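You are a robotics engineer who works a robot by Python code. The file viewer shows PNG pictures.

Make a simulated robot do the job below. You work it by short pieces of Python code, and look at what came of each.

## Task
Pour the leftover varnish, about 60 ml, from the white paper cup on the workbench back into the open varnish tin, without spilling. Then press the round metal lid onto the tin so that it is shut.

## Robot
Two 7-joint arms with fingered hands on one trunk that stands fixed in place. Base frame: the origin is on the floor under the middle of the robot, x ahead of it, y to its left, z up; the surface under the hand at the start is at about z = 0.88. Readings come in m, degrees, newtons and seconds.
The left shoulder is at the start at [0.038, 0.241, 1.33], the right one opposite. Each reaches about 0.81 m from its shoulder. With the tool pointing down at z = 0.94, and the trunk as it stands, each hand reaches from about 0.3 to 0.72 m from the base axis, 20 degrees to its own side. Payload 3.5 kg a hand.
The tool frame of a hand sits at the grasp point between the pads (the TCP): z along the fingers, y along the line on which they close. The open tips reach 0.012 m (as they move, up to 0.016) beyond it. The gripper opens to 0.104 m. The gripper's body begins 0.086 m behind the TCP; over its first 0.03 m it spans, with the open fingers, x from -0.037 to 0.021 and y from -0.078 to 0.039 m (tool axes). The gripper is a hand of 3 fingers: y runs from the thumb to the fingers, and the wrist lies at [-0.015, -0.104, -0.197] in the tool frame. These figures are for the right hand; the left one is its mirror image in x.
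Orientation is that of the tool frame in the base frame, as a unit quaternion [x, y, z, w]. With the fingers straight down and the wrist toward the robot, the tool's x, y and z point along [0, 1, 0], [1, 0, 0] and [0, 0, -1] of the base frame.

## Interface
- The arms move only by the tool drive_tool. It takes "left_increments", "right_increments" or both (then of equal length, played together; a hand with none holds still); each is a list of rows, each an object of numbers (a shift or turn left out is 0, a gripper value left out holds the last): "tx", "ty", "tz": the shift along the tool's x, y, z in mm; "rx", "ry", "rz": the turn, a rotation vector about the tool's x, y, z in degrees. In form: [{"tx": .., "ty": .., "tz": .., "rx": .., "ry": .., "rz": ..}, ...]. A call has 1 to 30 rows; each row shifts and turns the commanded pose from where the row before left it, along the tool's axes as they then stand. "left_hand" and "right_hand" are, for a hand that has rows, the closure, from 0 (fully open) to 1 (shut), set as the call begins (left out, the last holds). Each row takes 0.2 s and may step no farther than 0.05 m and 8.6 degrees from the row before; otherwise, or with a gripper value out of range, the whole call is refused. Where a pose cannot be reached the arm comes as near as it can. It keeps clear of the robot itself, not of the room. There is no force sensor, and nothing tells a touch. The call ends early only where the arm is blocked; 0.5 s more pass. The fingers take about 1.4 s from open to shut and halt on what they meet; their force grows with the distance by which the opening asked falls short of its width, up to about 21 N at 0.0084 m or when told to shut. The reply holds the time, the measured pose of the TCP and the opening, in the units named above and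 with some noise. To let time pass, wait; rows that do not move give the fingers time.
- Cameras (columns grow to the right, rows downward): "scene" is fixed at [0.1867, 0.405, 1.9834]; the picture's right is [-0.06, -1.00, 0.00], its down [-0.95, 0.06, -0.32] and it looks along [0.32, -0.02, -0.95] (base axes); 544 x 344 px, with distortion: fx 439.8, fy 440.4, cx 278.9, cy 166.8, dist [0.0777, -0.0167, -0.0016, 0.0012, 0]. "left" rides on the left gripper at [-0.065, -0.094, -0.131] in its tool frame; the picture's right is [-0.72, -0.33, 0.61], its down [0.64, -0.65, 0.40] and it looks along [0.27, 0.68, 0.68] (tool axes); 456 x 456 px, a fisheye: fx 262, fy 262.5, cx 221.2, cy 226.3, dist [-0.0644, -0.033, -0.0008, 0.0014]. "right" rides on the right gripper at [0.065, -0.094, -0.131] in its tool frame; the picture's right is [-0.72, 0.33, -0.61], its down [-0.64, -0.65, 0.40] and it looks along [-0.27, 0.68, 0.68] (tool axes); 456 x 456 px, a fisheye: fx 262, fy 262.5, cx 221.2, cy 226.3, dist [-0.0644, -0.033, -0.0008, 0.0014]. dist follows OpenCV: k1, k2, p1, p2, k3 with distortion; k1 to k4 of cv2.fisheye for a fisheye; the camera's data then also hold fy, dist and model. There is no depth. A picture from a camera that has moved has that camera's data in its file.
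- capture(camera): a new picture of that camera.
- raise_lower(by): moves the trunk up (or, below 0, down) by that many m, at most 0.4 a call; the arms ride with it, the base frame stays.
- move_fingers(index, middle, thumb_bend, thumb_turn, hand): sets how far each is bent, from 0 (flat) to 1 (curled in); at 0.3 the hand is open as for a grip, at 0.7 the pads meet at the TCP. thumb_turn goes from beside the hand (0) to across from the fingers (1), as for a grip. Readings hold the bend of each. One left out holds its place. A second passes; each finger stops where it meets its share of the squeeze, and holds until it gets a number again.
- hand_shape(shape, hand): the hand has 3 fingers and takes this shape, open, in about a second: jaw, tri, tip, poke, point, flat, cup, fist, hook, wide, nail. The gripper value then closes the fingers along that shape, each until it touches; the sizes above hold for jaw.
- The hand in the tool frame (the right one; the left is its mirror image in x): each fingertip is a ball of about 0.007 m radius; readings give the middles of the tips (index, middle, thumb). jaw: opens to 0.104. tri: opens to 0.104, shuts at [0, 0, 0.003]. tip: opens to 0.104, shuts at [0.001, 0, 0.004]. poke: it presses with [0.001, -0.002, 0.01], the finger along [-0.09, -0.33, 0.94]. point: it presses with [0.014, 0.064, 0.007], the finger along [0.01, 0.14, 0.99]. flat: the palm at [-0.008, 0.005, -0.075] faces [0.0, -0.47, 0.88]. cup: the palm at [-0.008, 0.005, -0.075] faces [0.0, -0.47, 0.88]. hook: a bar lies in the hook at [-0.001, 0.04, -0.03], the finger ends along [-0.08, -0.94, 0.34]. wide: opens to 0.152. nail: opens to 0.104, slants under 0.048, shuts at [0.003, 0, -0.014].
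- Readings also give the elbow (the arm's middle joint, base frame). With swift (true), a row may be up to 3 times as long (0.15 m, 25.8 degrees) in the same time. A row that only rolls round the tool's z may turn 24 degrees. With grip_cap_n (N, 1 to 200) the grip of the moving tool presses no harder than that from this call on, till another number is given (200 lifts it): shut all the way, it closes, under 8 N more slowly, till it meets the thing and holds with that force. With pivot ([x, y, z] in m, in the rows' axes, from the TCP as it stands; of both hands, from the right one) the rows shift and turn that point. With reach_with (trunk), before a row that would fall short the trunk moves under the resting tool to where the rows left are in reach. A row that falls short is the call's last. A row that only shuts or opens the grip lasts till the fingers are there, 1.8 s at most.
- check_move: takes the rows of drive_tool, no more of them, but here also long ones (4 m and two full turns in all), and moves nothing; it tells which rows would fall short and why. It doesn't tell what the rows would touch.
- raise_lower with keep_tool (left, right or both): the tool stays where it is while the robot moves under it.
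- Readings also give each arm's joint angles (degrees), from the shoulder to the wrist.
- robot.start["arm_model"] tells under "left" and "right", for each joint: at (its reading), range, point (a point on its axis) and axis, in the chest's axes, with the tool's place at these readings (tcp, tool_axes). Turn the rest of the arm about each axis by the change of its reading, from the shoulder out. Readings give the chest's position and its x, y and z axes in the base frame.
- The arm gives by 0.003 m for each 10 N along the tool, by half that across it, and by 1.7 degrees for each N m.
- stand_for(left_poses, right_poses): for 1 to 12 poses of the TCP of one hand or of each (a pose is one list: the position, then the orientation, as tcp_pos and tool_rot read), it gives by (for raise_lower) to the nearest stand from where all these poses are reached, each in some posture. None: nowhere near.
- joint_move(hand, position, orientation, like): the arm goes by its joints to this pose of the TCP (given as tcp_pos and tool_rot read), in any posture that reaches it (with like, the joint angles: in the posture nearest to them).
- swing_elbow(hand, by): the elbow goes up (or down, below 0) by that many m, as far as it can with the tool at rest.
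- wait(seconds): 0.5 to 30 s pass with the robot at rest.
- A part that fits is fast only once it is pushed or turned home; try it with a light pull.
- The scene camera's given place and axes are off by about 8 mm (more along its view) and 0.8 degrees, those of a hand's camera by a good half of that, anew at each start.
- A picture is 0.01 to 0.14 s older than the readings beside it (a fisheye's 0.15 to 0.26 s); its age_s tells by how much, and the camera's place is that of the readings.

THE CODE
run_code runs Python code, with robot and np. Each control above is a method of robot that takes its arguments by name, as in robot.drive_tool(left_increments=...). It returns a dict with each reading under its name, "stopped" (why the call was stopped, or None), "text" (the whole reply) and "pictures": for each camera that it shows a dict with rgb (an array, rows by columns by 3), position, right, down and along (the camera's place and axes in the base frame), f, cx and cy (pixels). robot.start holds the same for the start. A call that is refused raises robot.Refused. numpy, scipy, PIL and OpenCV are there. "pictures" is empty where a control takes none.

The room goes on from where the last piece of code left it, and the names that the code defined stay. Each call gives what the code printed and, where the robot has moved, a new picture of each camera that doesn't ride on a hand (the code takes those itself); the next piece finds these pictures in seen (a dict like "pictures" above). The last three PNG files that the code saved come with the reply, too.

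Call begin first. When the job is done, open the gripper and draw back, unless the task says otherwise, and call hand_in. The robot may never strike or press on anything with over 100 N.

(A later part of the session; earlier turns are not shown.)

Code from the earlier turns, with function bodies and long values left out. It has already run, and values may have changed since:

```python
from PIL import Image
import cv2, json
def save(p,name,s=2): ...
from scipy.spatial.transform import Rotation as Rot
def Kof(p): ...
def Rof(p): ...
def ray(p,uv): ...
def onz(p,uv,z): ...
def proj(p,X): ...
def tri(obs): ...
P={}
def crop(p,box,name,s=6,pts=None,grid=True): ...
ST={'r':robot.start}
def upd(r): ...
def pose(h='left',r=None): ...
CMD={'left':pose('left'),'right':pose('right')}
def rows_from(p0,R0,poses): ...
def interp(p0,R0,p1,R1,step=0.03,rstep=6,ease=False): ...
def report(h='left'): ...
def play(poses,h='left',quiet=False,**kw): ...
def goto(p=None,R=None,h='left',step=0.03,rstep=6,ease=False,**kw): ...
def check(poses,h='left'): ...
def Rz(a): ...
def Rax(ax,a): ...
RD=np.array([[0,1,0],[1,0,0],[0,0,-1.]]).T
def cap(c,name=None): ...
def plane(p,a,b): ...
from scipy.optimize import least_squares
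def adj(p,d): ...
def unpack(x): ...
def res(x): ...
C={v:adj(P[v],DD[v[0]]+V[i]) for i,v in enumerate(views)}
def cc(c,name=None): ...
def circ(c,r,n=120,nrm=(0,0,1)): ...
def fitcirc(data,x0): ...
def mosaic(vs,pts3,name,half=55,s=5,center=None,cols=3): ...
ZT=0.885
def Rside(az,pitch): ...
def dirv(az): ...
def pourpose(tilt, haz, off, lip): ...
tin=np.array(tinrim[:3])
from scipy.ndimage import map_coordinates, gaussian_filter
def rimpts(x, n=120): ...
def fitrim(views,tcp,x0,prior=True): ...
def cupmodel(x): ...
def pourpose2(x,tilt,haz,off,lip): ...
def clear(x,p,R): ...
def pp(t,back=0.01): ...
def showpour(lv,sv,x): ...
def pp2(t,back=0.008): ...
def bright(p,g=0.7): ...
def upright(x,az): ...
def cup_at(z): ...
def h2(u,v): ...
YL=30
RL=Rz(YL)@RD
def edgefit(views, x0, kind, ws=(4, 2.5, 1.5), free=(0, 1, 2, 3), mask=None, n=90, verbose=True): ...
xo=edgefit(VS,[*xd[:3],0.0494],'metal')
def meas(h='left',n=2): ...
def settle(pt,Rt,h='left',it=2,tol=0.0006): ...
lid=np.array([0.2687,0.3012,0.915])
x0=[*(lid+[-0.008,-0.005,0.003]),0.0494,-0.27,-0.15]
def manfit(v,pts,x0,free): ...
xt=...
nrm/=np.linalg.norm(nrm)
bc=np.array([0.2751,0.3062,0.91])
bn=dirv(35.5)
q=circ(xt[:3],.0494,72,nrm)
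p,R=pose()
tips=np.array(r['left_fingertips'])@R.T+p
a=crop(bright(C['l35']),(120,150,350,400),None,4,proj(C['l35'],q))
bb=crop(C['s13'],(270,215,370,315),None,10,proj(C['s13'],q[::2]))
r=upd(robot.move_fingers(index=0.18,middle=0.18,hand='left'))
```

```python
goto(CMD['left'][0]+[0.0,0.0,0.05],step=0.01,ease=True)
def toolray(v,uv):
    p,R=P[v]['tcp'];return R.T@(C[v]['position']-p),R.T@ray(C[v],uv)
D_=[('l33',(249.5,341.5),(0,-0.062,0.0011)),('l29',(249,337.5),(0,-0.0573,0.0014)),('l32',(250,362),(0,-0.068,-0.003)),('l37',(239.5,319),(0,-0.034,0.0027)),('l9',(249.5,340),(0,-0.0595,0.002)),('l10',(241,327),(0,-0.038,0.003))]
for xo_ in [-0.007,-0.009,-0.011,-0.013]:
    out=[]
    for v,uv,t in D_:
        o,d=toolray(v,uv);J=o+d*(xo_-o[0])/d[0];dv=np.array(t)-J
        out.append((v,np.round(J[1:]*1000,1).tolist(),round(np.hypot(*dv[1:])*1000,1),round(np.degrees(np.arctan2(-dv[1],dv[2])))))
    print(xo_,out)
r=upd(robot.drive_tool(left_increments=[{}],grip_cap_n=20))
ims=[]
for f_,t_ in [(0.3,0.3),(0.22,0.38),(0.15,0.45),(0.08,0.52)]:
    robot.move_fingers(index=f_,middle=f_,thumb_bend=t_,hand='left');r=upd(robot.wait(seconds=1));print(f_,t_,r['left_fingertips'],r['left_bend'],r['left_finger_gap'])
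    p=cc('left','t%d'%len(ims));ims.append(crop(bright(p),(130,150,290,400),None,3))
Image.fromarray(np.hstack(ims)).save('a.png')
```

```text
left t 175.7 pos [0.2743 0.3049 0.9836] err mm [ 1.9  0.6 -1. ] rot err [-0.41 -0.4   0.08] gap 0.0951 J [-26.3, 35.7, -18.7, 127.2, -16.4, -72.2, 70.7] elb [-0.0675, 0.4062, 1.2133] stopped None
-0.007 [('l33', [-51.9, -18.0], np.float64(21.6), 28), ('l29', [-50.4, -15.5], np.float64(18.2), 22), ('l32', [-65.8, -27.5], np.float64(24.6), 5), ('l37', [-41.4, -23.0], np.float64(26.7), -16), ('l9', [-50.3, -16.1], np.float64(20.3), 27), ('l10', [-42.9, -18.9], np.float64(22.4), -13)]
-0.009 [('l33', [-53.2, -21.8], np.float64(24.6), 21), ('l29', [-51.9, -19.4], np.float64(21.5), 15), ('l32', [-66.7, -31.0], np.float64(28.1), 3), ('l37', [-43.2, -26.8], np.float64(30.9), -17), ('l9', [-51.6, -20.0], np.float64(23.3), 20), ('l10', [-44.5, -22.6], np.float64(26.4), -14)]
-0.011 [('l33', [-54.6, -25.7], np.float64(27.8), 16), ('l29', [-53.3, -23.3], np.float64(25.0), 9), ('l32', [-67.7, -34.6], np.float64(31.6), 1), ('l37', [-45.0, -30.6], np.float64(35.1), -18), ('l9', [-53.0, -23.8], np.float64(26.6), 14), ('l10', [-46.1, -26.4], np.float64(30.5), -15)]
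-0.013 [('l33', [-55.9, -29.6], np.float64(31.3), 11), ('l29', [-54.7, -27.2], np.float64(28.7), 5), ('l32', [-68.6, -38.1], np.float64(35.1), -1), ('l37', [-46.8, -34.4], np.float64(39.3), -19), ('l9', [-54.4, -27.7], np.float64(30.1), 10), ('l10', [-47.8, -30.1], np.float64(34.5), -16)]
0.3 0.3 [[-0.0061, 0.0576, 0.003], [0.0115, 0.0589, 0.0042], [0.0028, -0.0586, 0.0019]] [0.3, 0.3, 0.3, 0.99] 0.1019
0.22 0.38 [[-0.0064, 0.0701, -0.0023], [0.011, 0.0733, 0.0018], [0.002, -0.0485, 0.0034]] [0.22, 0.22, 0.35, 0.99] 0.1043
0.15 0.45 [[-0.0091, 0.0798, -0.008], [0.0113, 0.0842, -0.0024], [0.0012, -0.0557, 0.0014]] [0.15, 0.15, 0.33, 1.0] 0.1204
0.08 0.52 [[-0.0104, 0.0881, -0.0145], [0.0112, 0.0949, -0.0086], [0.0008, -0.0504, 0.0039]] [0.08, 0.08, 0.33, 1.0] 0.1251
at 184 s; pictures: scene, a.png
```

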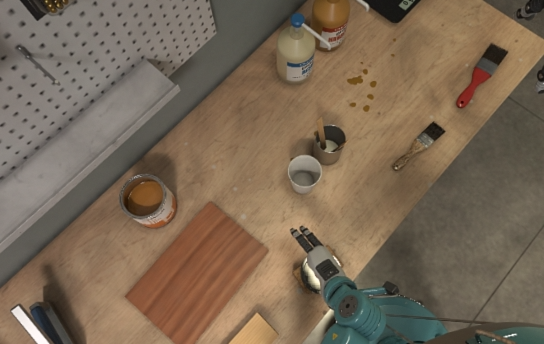

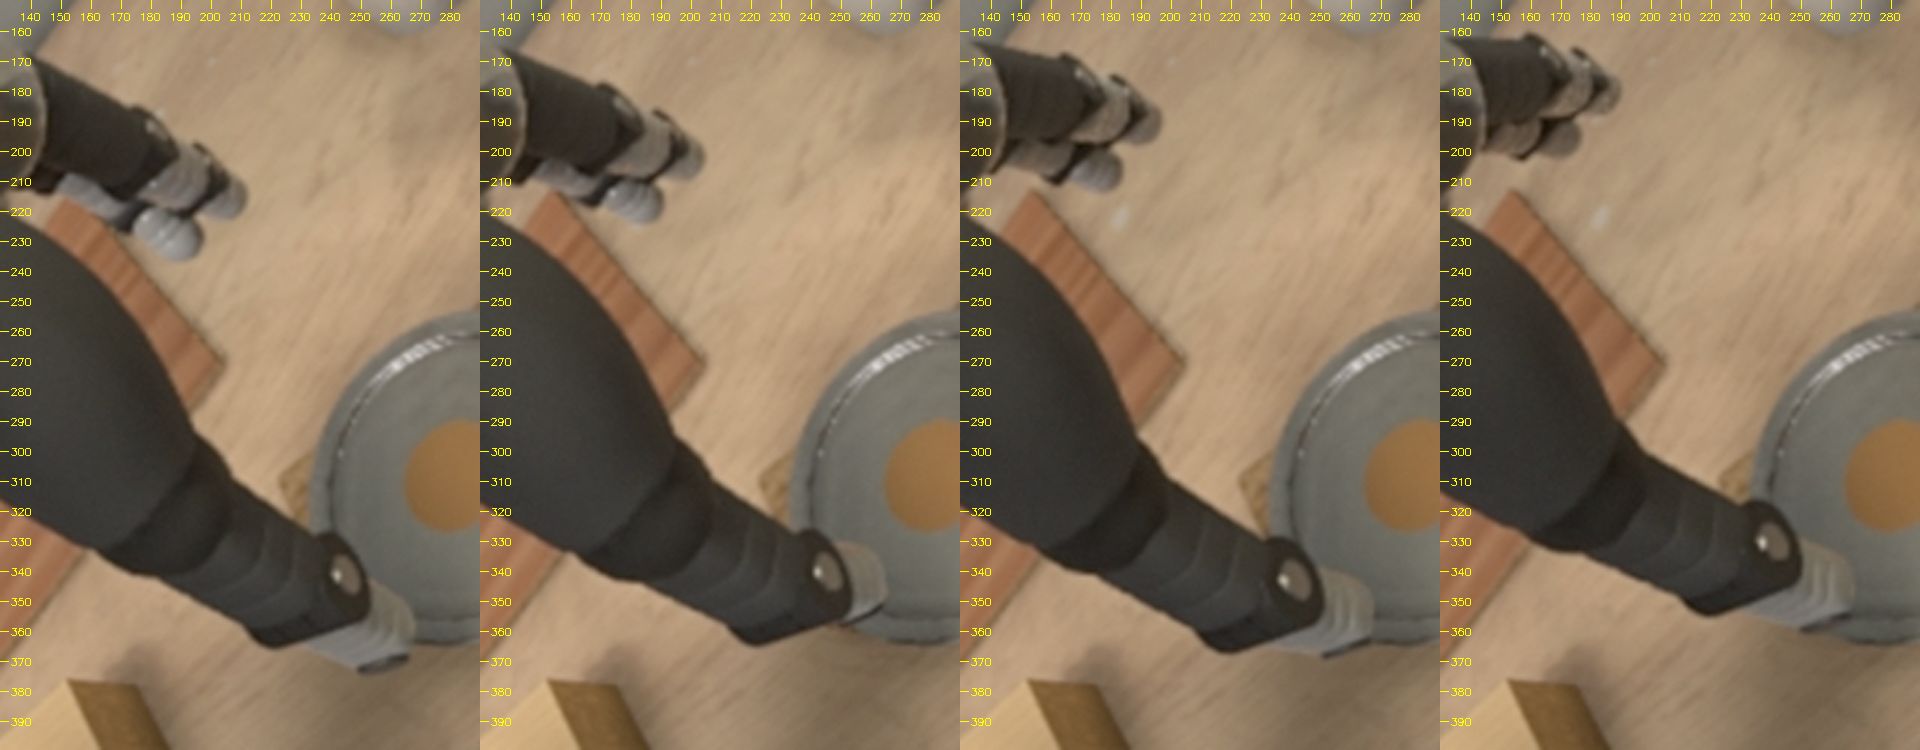

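```python
CMD['right']=pose('right')
CAMR=np.array([0.065,-0.094,-0.131]);WRR=np.array([-0.015,-0.104,-0.197])
def Rview(yaw,up): return Rz(yaw)@Rax([0,1,0],-up)@RD
Rv=Rview(108,25)
camp=np.array([0.276,0.303,1.05])+0.28*dirv(-60)
pv=camp-Rv@CAMR;print(pv,pv+Rv@WRR)
print(ST['r']['right_joint angles'],CMD['right'][0])
check([(np.array([0.46,0.10,1.2]),Rview(60,15)),(pv+[0,0,.1],Rv),(pv,Rv)],'right')
print(robot.stand_for(right_poses=[[*pv,*Rot.from_matrix(Rv).as_quat()]])['text'])
```

```text
[0.4344 0.2143 0.971 ] [0.5035 0.0501 1.1056]
[114.3, 6.4, -91.1, 75.0, -102.3, 84.2, -110.7] [0.5272 0.0183 1.4213]
right hand would fall short: row 2, 3 (row 2: joint 2, 5 at its end (1 is at the shoulder); short by 0.022 m and 6.0 degrees; the last pose is in reach with the trunk moved by -0.25 m; with reach_with the robot looks for a place from which the rows are in reach)
right fingertips at the last pose, as now bent (base frame): [[0.412, 0.263, 0.992], [0.427, 0.27, 0.992], [0.45, 0.164, 0.944]]
by: -0.5
at 184 s; pictures: scene
```

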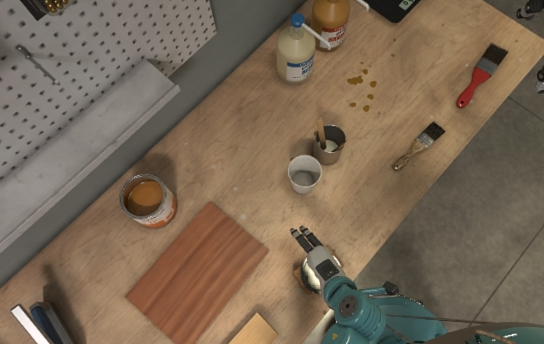

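```python
robot.move_fingers(index=0.25,middle=0.26,hand='left');robot.wait(seconds=0.5)
robot.move_fingers(thumb_bend=0.3,hand='left');robot.wait(seconds=0.5)
ims=[]
for t_ in [0.15,0.34,0.38,0.42,0.46]:
    robot.move_fingers(thumb_bend=t_,hand='left');r=upd(robot.wait(seconds=1));print(t_,r['left_fingertips'],r['left_bend'],r['left_finger_gap'])
    p=cc('left','t%d'%len(ims));ims.append(crop(bright(p),(160,170,285,400),None,3))
Image.fromarray(np.hstack(ims)).save('a.png')
```

```text
0.15 [[-0.0062, 0.0647, -0.0001], [0.0113, 0.0659, 0.0033], [0.005, -0.0705, -0.0023]] [0.26, 0.26, 0.16, 0.99] 0.1219
0.34 [[-0.0062, 0.0647, -0.0001], [0.0113, 0.0659, 0.0033], [0.0031, -0.0537, 0.0027]] [0.26, 0.26, 0.35, 0.99] 0.1048
0.38 [[-0.0062, 0.0647, -0.0001], [0.0113, 0.0659, 0.0033], [0.0021, -0.0489, 0.0026]] [0.26, 0.26, 0.41, 0.98] 0.1001
0.42 [[-0.0062, 0.0647, -0.0001], [0.0113, 0.0659, 0.0033], [0.0006, -0.0438, 0.0031]] [0.26, 0.26, 0.5, 0.98] 0.095
0.46 [[-0.0062, 0.0647, -0.0001], [0.0113, 0.0659, 0.0033], [-0.0002, -0.04, 0.0032]] [0.26, 0.26, 0.58, 0.98] 0.0905
at 197 s; pictures: scene, a.png
```

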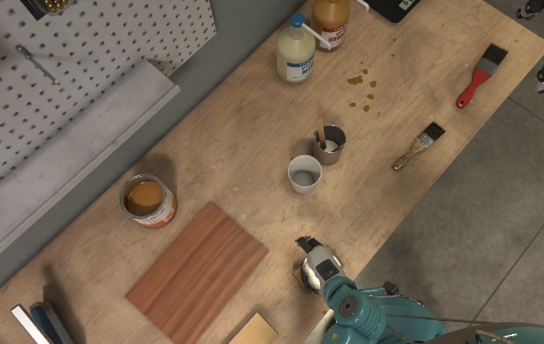

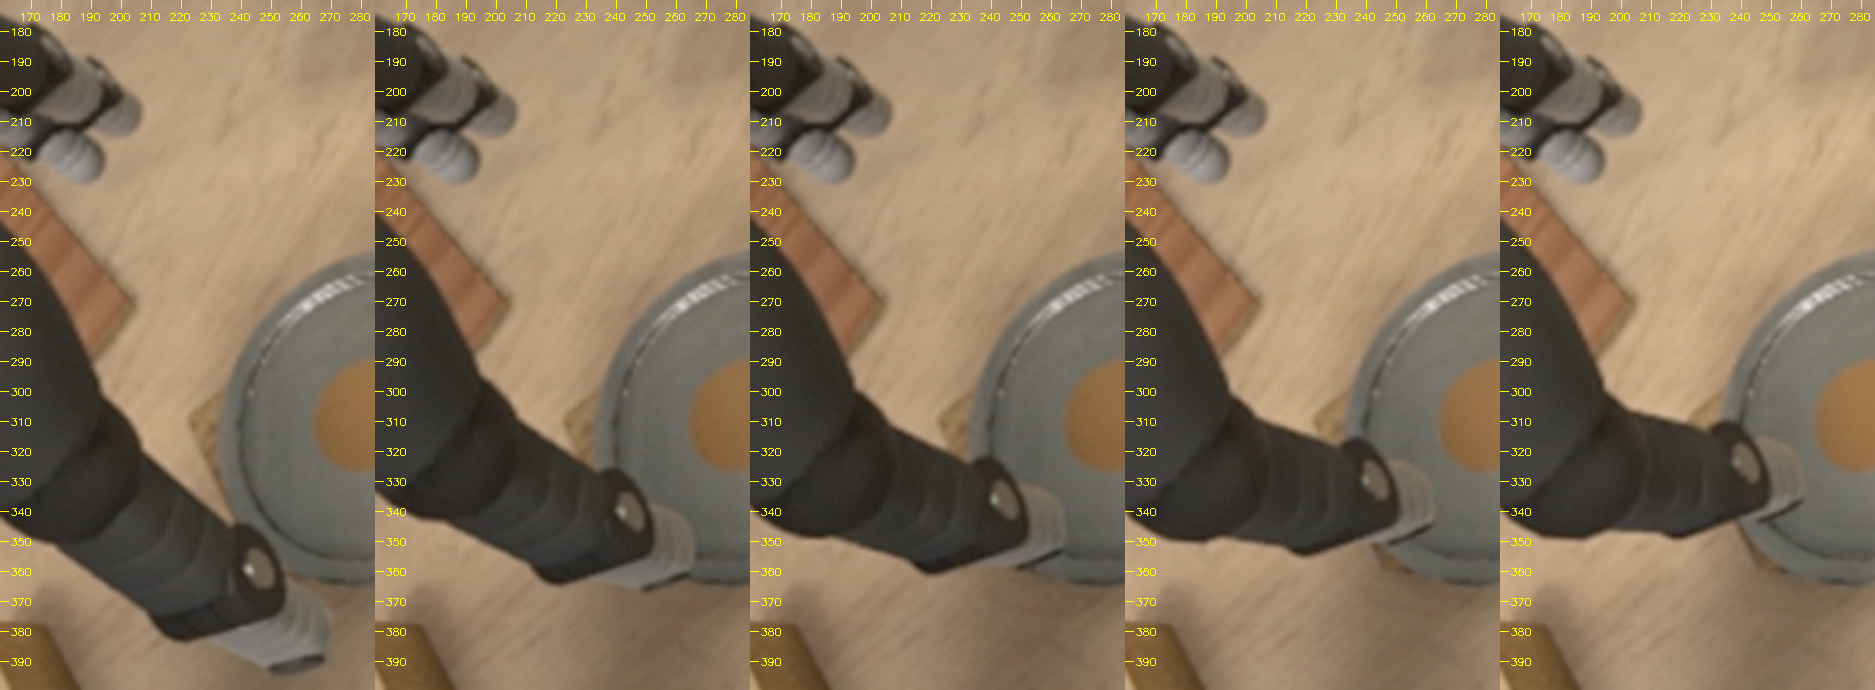

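```python
robot.move_fingers(thumb_bend=0.25,hand='left')
robot.move_fingers(index=0.22,middle=0.23,hand='left')
robot.move_fingers(index=0.235,middle=0.25,hand='left');r=upd(robot.wait(seconds=1));print(r['left_fingertips'],r['left_bend'],r['left_finger_gap'])
RL3=Rax(dirv(YL-90),-1.7)@RL
goto(np.array([0.262,0.297,0.94]),RL3,step=0.01,ease=True)
upd(robot.wait(seconds=1))
cc('left','l38')
xd3=edgefit([C['l38']],[0.268,0.301,0.9148,0.0158],'dot',free=(0,1),ws=(10,6,3,1.5))
xo3=edgefit([C['l38']],[*xd3[:2],*xo[2:4]],'metal',free=(0,1))
p,R=pose();pts=[]
for t in r['left_fingertips'][:2]:
    for sl in [0,20]:
        for s in np.arange(0,0.02,0.002): pts.append(p+R@(np.array(t)-s*np.array([0,np.sin(np.radians(sl)),np.cos(np.radians(sl))])))
a=crop(bright(C['l38']),(150,160,350,400),None,4,np.r_[proj(C['l38'],circ(xo3[:3],xo3[3],40)),proj(C['l38'],circ(xd3[:3],xd3[3],20))])
bb=crop(bright(C['l38']),(140,160,220,240),None,12,proj(C['l38'],np.array(pts)))
Image.fromarray(np.hstack([a,bb])).save('a.png')
```

```text
[[-0.0074, 0.0666, -0.0013], [0.0108, 0.067, 0.0028], [0.0045, -0.0632, 0.0002]] [0.23, 0.25, 0.22, 1.0] 0.1152
left t 203.1 pos [0.2632 0.298  0.9399] err mm [ 1.2  1.  -0.1] rot err [-0.04 -0.03 -0.  ] gap 0.1152 J [-25.5, 33.3, -20.3, 119.3, -15.4, -67.1, 71.1] elb [-0.0626, 0.3984, 1.2071] stopped None
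dot [0.2669 0.2989 0.9148 0.0158 0.     0.    ] n [90] med 0.3
metal [0.2666 0.299  0.9149 0.0494 0.     0.    ] n [67] med 0.22
at 204 s; pictures: scene, a.png
```

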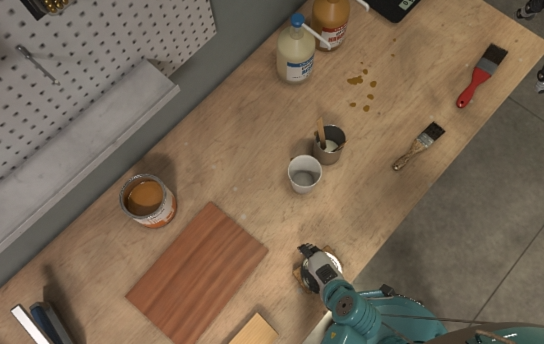

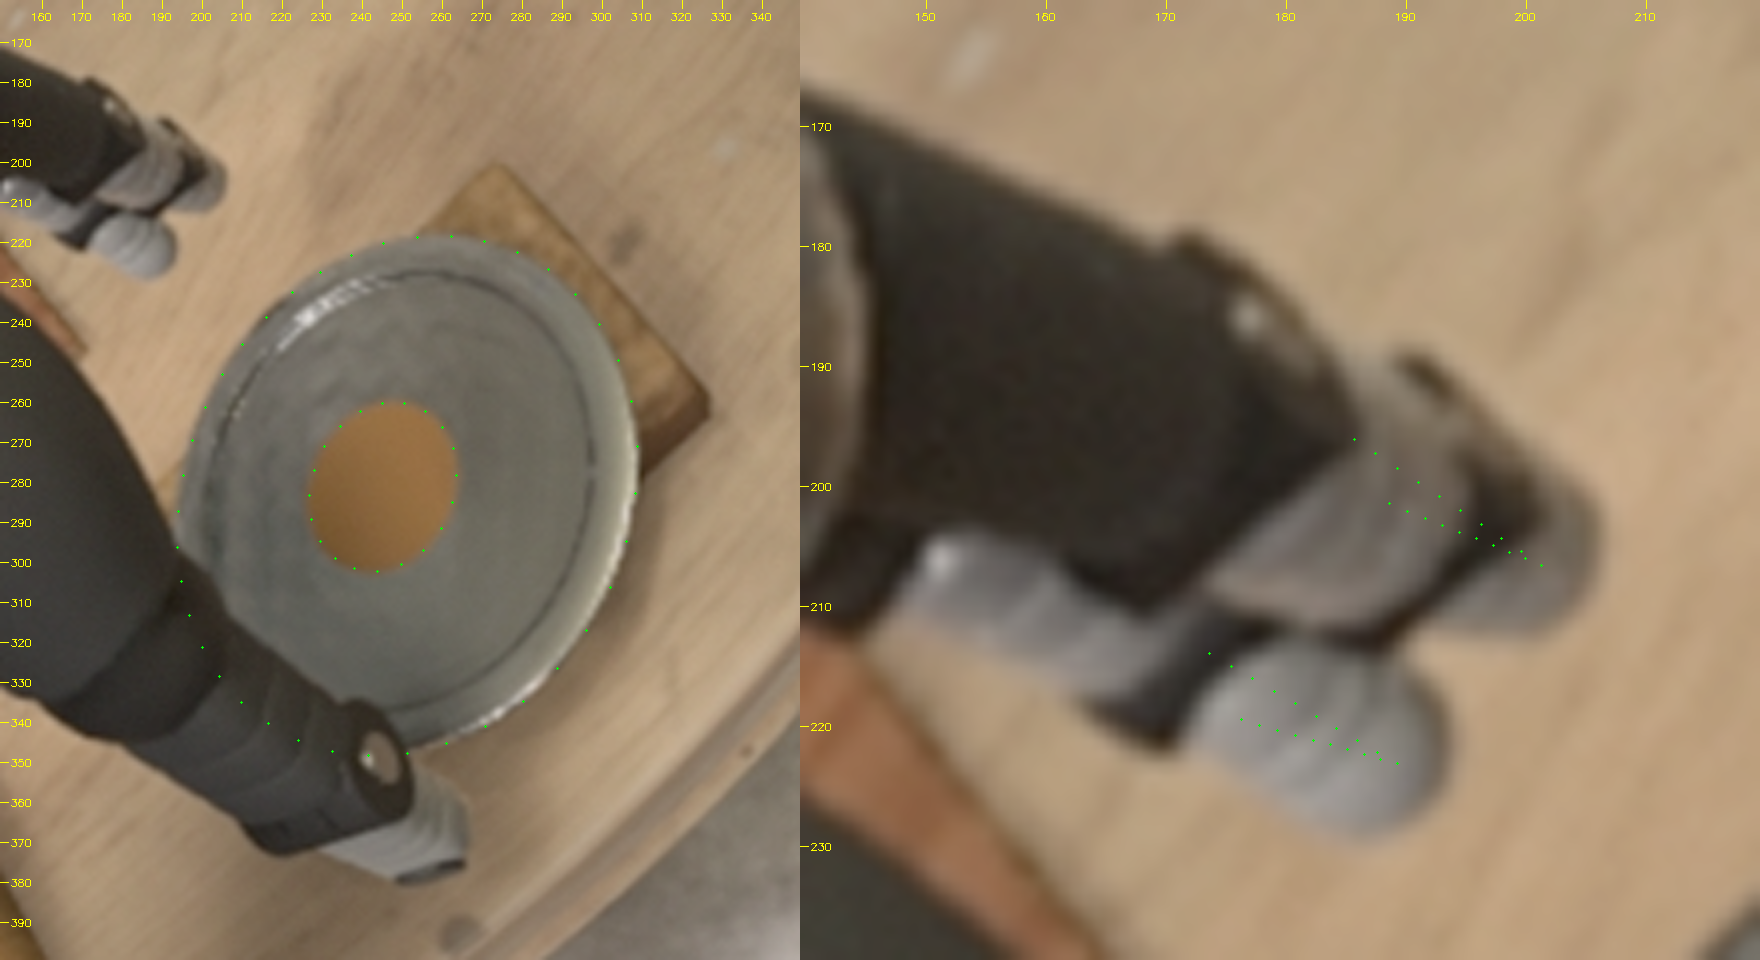

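```python
lid=np.array([0.2667,0.299,0.915])
pl=lid-RL3@np.array([0.0018,0.0075,-0.003])
goto(pl+[-0.001,0,0.012],RL3,step=0.008,ease=True,quiet=True)
goto(pl+[-0.001,-0.0005,-0.0005],RL3,step=0.004,ease=True)
settle(pl,RL3)
cc('left','l39')
upd(robot.drive_tool(left_increments=[{}],grip_cap_n=6))
r=upd(robot.move_fingers(thumb_bend=0.52,hand='left'))
for i in range(3):
    r=upd(robot.wait(seconds=1));print(r['left_finger_gap'],r['left_fingertips'],r['left_bend'],r['left_tcp_pos'])
cc('left','l40')
Image.fromarray(np.hstack([crop(bright(C[k]),(120,150,330,400),None,4,proj(C[k],circ(lid,0.0494,40))) for k in ['l39','l40']])).save('a.png')
```

```text
left t 206.4 pos [0.2623 0.2931 0.911 ] err mm [ 2.3 -0.  -0.7] rot err [-0.04 -0.03 -0.  ] gap 0.1151 J [-24.2, 31.4, -22.6, 113.1, -18.2, -63.1, 73.4] elb [-0.0615, 0.3877, 1.2018] stopped None
settled [0.2605 0.2943 0.9127] err [-0.5  0.7  0.5] [-0.04 -0.03 -0.  ]
0.101 [[-0.0068, 0.0688, -0.0023], [0.011, 0.0694, 0.0016], [0.0003, -0.0458, 0.0041]] [0.21, 0.24, 0.39, 0.98] [0.2605, 0.2943, 0.9127]
0.1008 [[-0.0063, 0.0713, -0.0021], [0.011, 0.0694, 0.0016], [-0.0013, -0.0441, 0.0038]] [0.22, 0.24, 0.37, 0.97] [0.2605, 0.2943, 0.9127]
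0.1008 [[-0.0063, 0.0713, -0.0021], [0.011, 0.0694, 0.0016], [-0.0013, -0.0441, 0.0038]] [0.22, 0.24, 0.37, 0.97] [0.2605, 0.2943, 0.9127]
at 214 s; pictures: scene, a.png
```

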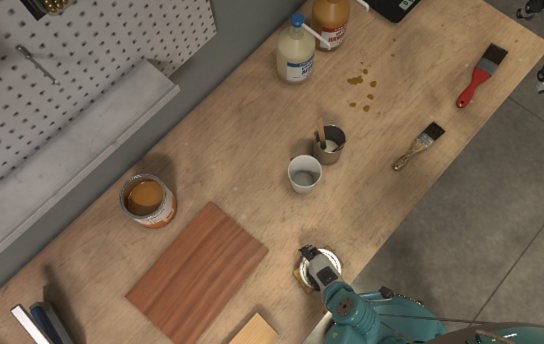

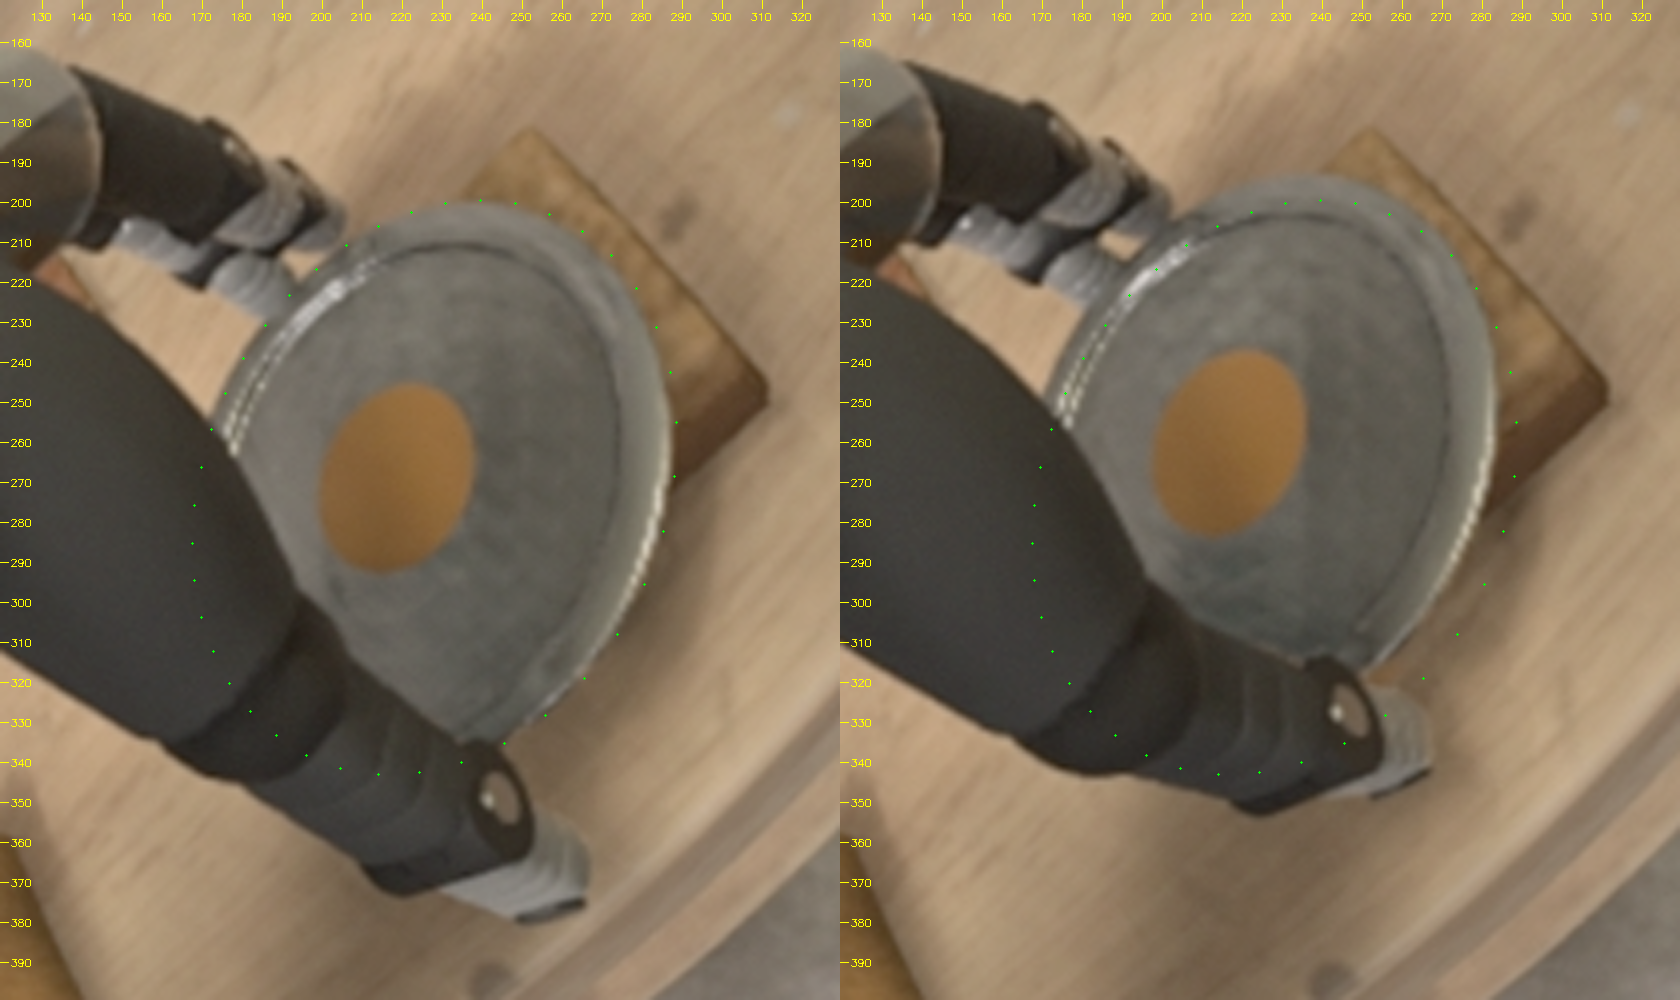

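```python
goto(CMD['left'][0]+[0,0,0.006],step=0.0015)
r=upd(robot.wait(seconds=1));report();print(r['left_fingertips'],r['left_bend'])
cc('left','l41')
Image.fromarray(np.hstack([crop(bright(C[k]),(120,150,330,400),None,4) for k in ['l40','l41']])).save('a.png')
```

```text
left t 215.0 pos [0.2612 0.2929 0.9177] err mm [ 1.9 -0.1 -0.7] rot err [-0.12 -0.1  -0.  ] gap 0.101 J [-24.7, 31.8, -22.2, 114.8, -17.8, -64.1, 73.0] elb [-0.0621, 0.3893, 1.1978] stopped None
left t 216.0 pos [0.2612 0.293  0.9176] err mm [ 1.9 -0.  -0.8] rot err [-0.12 -0.1  -0.  ] gap 0.101 J [-24.7, 31.8, -22.2, 114.8, -17.8, -64.1, 73.0] elb [-0.0621, 0.3893, 1.1978] stopped None
[[-0.0063, 0.0713, -0.0021], [0.011, 0.0694, 0.0016], [-0.0013, -0.0441, 0.0038]] [0.22, 0.24, 0.37, 0.97]
at 216 s; pictures: scene, a.png
```

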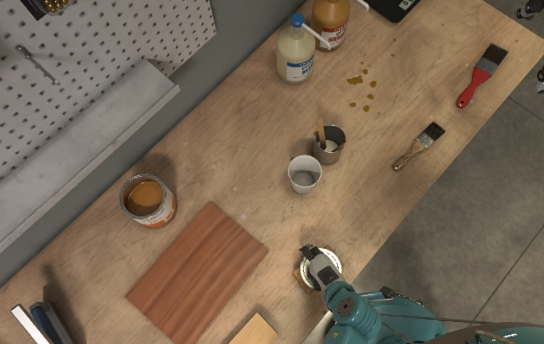

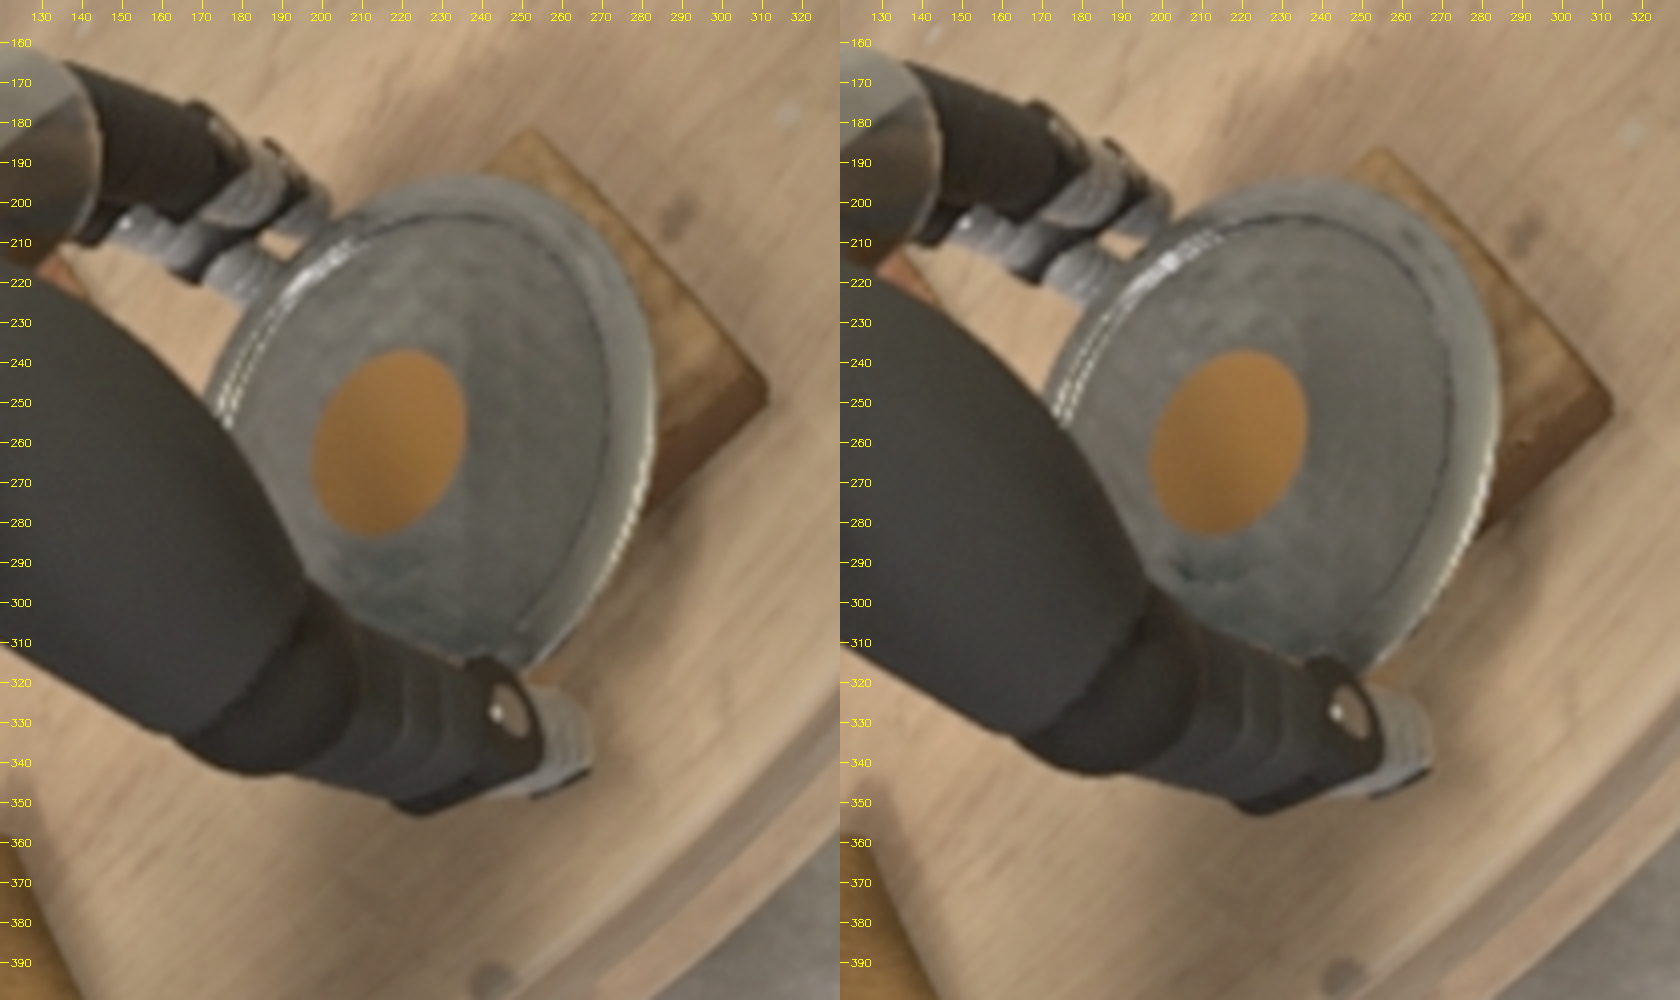

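```python
def poly_mask(q):
    # hidden by the thumb in the left picture
    hid=np.array([[0,150],[135,215],[170,245],[198,290],[238,308],[250,310],[262,318],[275,335],[275,456],[0,456]],np.float32)
    return np.array([cv2.pointPolygonTest(hid,(float(a),float(b_)),True)<-3 for a,b_ in q])
def lidfit(v,xt0,show=None,mask=poly_mask,verbose=True):
    # xt0: centre in tool frame (3), normal slopes in tool frame (2)
    p,R=P[v]['tcp'];cam=C[v];x=np.array(xt0,float)
    im=cam['rgb'].astype(float);chroma=gaussian_filter((im[...,0]-im[...,2])/(im.sum(2)+30)*300,.6);lum=gaussian_filter(np.log(im.mean(2)+10)*60,.6)
    spec=[(LID['rd'],LID['zd'],'dot'),(LID['rr'],LID['zr'],'ring'),(LID['ro'],0,'out')]
    def pts(x,rad,dz):
        n=np.array([x[3],x[4],-1.]);n/=np.linalg.norm(n)
        return circ(x[:3]+dz*n,rad,90,n)@R.T+p
    for w in (5,3,2,1.5):
        tg=[]
        for rad,dz,kind in spec:
            q=proj(cam,pts(x,rad,dz));t=np.roll(q,-1,0)-np.roll(q,1,0);t/=np.linalg.norm(t,axis=1)[:,None];nn=np.c_[-t[:,1],t[:,0]]
            if ((q-q.mean(0))*nn).sum()<0: nn=-nn
            s=np.arange(-w,w+.01,.1)
            def I(g,o):
                pp_=q[:,None,:]+nn[:,None,:]*(s+o)[None,:,None];return map_coordinates(g,[pp_[...,1],pp_[...,0]],order=1)
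            sc={'dot':lambda:I(chroma,-.8)-I(chroma,.8),'out':lambda:I(chroma,.8)-I(chroma,-.8),'ring':lambda:np.minimum(I(lum,-1.8),I(lum,1.8))-I(lum,0)}[kind]()
            k=sc.argmax(1);ok=(sc.max(1)>(3 if kind=='ring' else 6))&(k>0)&(k<len(s)-1)
            if mask: ok&=mask(q)
            tg.append((q+nn*s[k][:,None],nn,ok*1.))
        def f(x): return np.concatenate([((proj(cam,pts(x,rad,dz))-T)*nn).sum(1)*wt for (rad,dz,_),(T,nn,wt) in zip(spec,tg)])
        s_=least_squares(f,x,loss='cauchy',f_scale=.4,x_scale=[.01,.01,.01,.2,.2]);x=s_.x
    n=np.array([x[3],x[4],-1.]);n/=np.linalg.norm(n);nw=R@n
    if verbose: print(v,'tool mm',np.round(x[:3]*1000,1),'slopes deg',np.round(np.degrees(x[3:]),1),'| world',p+R@x[:3],'tilt',np.round(np.degrees(nw[:2]),1),[int(t[2].sum()) for t in tg],np.median(np.abs(s_.fun[s_.fun!=0])).round(2))
    if show: crop(bright(cam),(140,150,340,390),show,5,np.concatenate([proj(cam,pts(x,r_,d_)[::3]) for r_,d_,_ in spec]))
    return x
# lid shape from the close views in which it lay flat and free
LID=dict(ro=0.0494,rd=0.016,zd=0.0015,rr=0.042,zr=0.0015)
for v in ['l27','l28','l31','l32','l38','l39']:
    m=lambda vi,q: np.array([not(b_>292+ (a-195)*0.95 and a<265) and a>196 for a,b_ in q])
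    c0=lid if v in('l38','l39') else (np.array([0.2687,0.3012]) if v in('l31','l32') else np.array([0.276,0.3057]))
    o=edgefit([C[v]],[c0[0],c0[1],0.915,0.0494],'metal',free=(0,1,2),mask=m,verbose=False)
    d=edgefit([C[v]],[*o[:2],o[2]+.001,0.016],'dot',free=(0,1,3),verbose=False);rg=edgefit([C[v]],[*o[:2],o[2]+.001,0.042],'ring',free=(0,1,3),mask=m,verbose=False)
    def dzfit(e):
        cp=C[v]['position'];dv=e[:3]-cp;t=((o[:2]-cp[:2])@dv[:2])/(dv[:2]@dv[:2]);return round((cp[2]+t*dv[2]-o[2])*1000,1),round(e[3]*t*1000,2)
    print(v,o[:3],'dot',dzfit(d),'ring',dzfit(rg))
upd(robot.wait(seconds=8));cc('left','l42');report()
xl=[0.001,0.0135,-0.003,0,-0.03]
for v in ['l40','l41','l42']: xl=lidfit(v,xl,'a.png')
```

```text
l27 [0.2759 0.3058 0.9147] dot (np.float64(-0.1), np.float64(16.14)) ring (np.float64(0.9), np.float64(41.19))
l28 [0.2762 0.3046 0.9148] dot (np.float64(-0.2), np.float64(16.25)) ring (np.float64(0.1), np.float64(41.3))
l31 [0.2686 0.3017 0.9148] dot (np.float64(-0.2), np.float64(16.07)) ring (np.float64(0.8), np.float64(41.19))
l32 [0.2681 0.3015 0.9156] dot (np.float64(-0.5), np.float64(16.18)) ring (np.float64(0.9), np.float64(38.59))
l38 [0.2667 0.299  0.9148] dot (np.float64(0.1), np.float64(16.03)) ring (np.float64(0.7), np.float64(41.13))
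l39 [0.2663 0.2999 0.9153] dot (np.float64(-0.5), np.float64(16.09)) ring (np.float64(0.2), np.float64(40.97))
left t 224.0 pos [0.2611 0.2929 0.9176] err mm [ 1.8 -0.1 -0.8] rot err [-0.12 -0.1  -0.  ] gap 0.101 J [-24.7, 31.8, -22.2, 114.8, -17.8, -64.1, 73.0] elb [-0.0621, 0.3893, 1.1978] stopped None
l40 tool mm [ 0.5 14.5 -1.2] slopes deg [ 1.9 -3. ] | world [0.2728 0.302  0.9135] tilt [-2.2  1.1] [88, 20, 44] 0.32
l41 tool mm [ 1.2 14.3 -2.7] slopes deg [ 0.2 -2.8] | world [0.2731 0.3012 0.9199] tilt [-1.1 -0.3] [90, 22, 42] 0.28
l42 tool mm [ 1.1 14.4 -2.8] slopes deg [ 0.2 -2.6] | world [0.2731 0.3011 0.9199] tilt [-0.9 -0.2] [89, 22, 44] 0.32
at 224 s; pictures: scene, a.png
```

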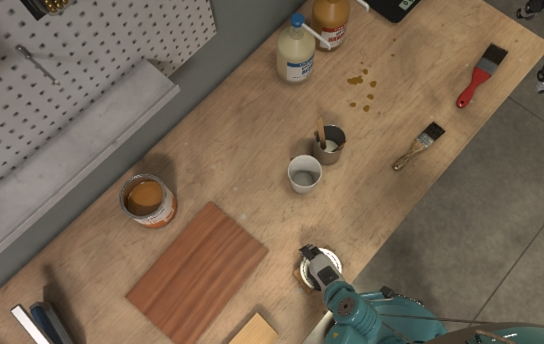

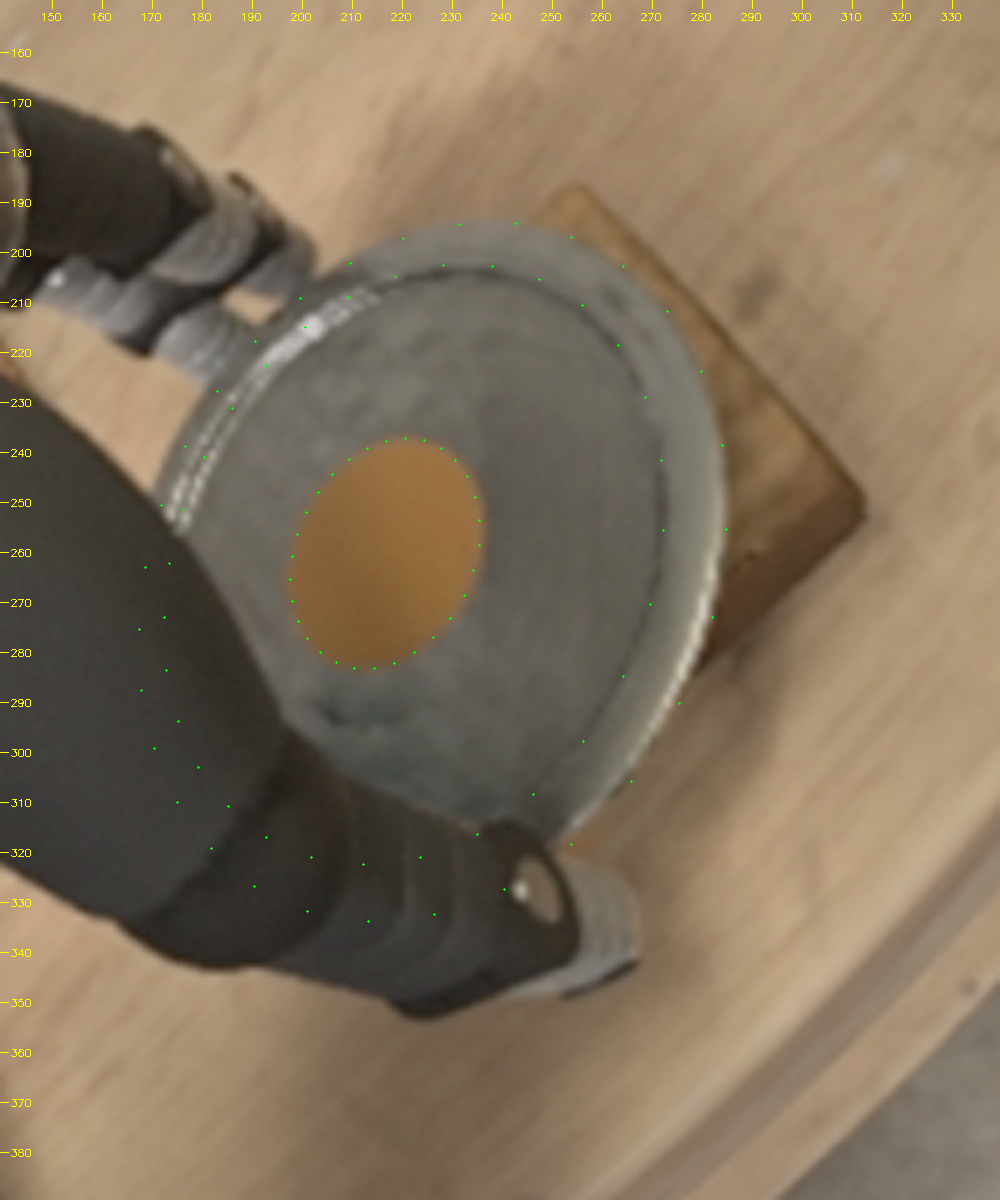

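```python
LID=dict(ro=0.0494,rd=0.0161,zd=-0.0002,rr=0.0412,zr=0.0007)
for v in ['l40','l42']: xl=lidfit(v,xl)
goto(CMD['left'][0]+[0.005,0.01,0.04],step=0.008,ease=True,quiet=True)
RT=Rz(50-YL)@RL3
goto([0.35,0.50,1.0],RT,step=0.02,rstep=3,ease=True)
cc('left','l43');xl=lidfit('l43',xl)
r=upd(robot.raise_lower(by=-0.17,keep_tool='left'));print(r['stopped'],r['chest position'],r['right_tcp_pos']);report()
goto([0.375,0.60,1.04],RT,step=0.015,ease=True)
upd(robot.wait(seconds=1))
cc('left','l44');xl=lidfit('l44',xl);save(bright(C['l44']),'a.png')
check([(tin-RT@xl[:3]+[0,0,0.035],RT),(tin-RT@xl[:3],RT)])
```

```text
l40 tool mm [ 0.4 14.4 -2.7] slopes deg [-0.2 -2.2] | world [0.2729 0.3018 0.915 ] tilt [-0.4 -0.4] [90, 34, 45] 0.19
l42 tool mm [ 1.2 14.7 -3.7] slopes deg [-2.4 -2.1] | world [0.2733 0.3013 0.9209] tilt [ 0.8 -2.2] [90, 32, 45] 0.21
left t 230.1 pos [0.3522 0.4999 0.9997] err mm [ 2.2 -0.1 -0.3] rot err [-0.19  0.18 -0.24] gap 0.1009 J [-13.4, 47.9, -0.6, 103.1, 13.9, -68.5, 67.7] elb [0.0034, 0.4624, 1.248] stopped None
l43 tool mm [ 0.1 14.5 -0.4] slopes deg [-4.3 -2.3] | world [0.3615 0.511  0.9997] tilt [ 3. -3.] [90, 25, 44] 0.28
None [0.027, -0.0014, 1.2819] [0.5271, 0.0171, 1.2506]
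left t 233.4 pos [0.3516 0.5012 1.0013] err mm [1.6 1.2 1.3] rot err [-0.19  0.18 -0.24] gap 0.1003 J [-19.4, 59.9, 25.6, 126.7, 34.0, -91.6, 65.7] elb [0.0123, 0.5099, 1.1396] stopped None
left t 236.1 pos [0.3776 0.6013 1.0393] err mm [ 2.6  1.3 -0.7] rot err [-0.45 -0.21  0.24] gap 0.1003 J [-16.3, 66.0, 33.8, 106.8, 43.8, -84.2, 50.6] elb [0.0308, 0.5238, 1.1715] stopped None
l44 tool mm [-0.4 14.1 -2.6] slopes deg [-6.1 -2.6] | world [0.3868 0.6119 1.0415] tilt [ 3.7 -4.2] [90, 22, 26] 0.26
every row is in reach
left fingertips at the last pose, as now bent (base frame): [[0.496, 0.745, 0.994], [0.481, 0.755, 0.989], [0.418, 0.66, 0.991]]
at 237 s; pictures: scene, a.png
```

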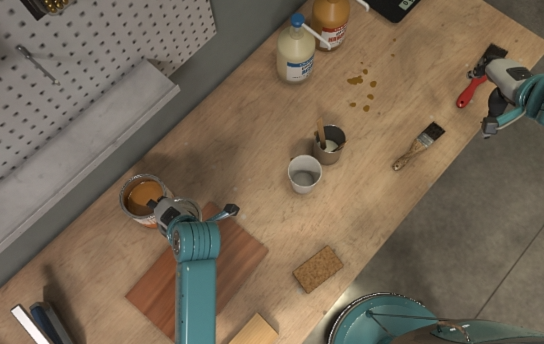

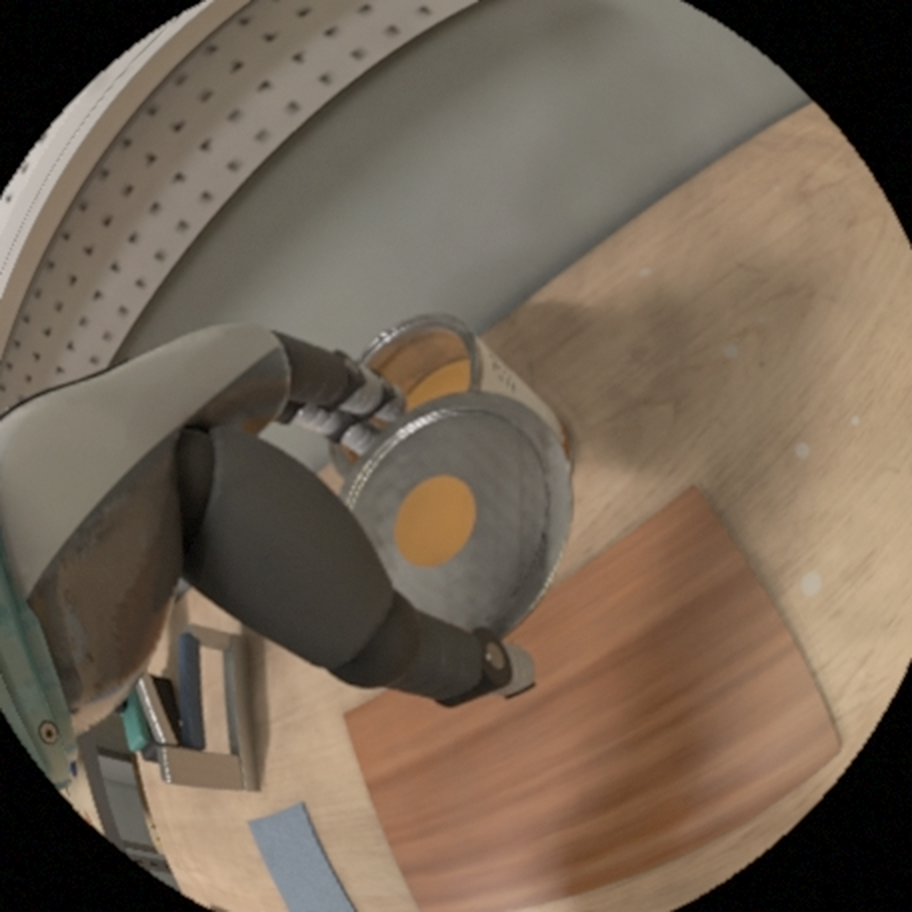

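```python
xl=lidfit('l44',xl,'b.png')
# inner opening of the tin: varnish-brown inside, grey metal outside
for vs in [['l1','l2','l3'],['l12','l14','l20'],['l1','l2','l3','l12','l14','l20','l44','s1','s8']]:
    xi=edgefit([C[k] for k in vs],[*tin[:2],tin[2]-0.001,0.046],'dot',ws=(3,2,1.5))
def tinpts(xi): return np.r_[circ(xi[:3],xi[3],40),circ([*xi[:2],tin[2]],0.0542,40),circ([*xi[:2],ZT],0.0542,40)]
mosaic(['l2','l3','l12','l20','l44','l19'],tinpts(xi),'a.png',half=100,s=3,center=tin)
```

```text
l44 tool mm [-0.4 14.1 -2.6] slopes deg [-6.1 -2.6] | world [0.3868 0.6119 1.0415] tilt [ 3.7 -4.2] [90, 22, 26] 0.24
dot [0.4526 0.7063 0.9942 0.0463 0.     0.    ] n [90, 90, 88] med 0.41
dot [0.452  0.7075 0.9912 0.0476 0.     0.    ] n [53, 74, 26] med 0.39
dot [0.4518 0.7043 0.9969 0.0457 0.     0.    ] n [89, 90, 86, 11, 47, 74, 36, 90, 90] med 0.41
at 237 s; pictures: b.png, a.png
```

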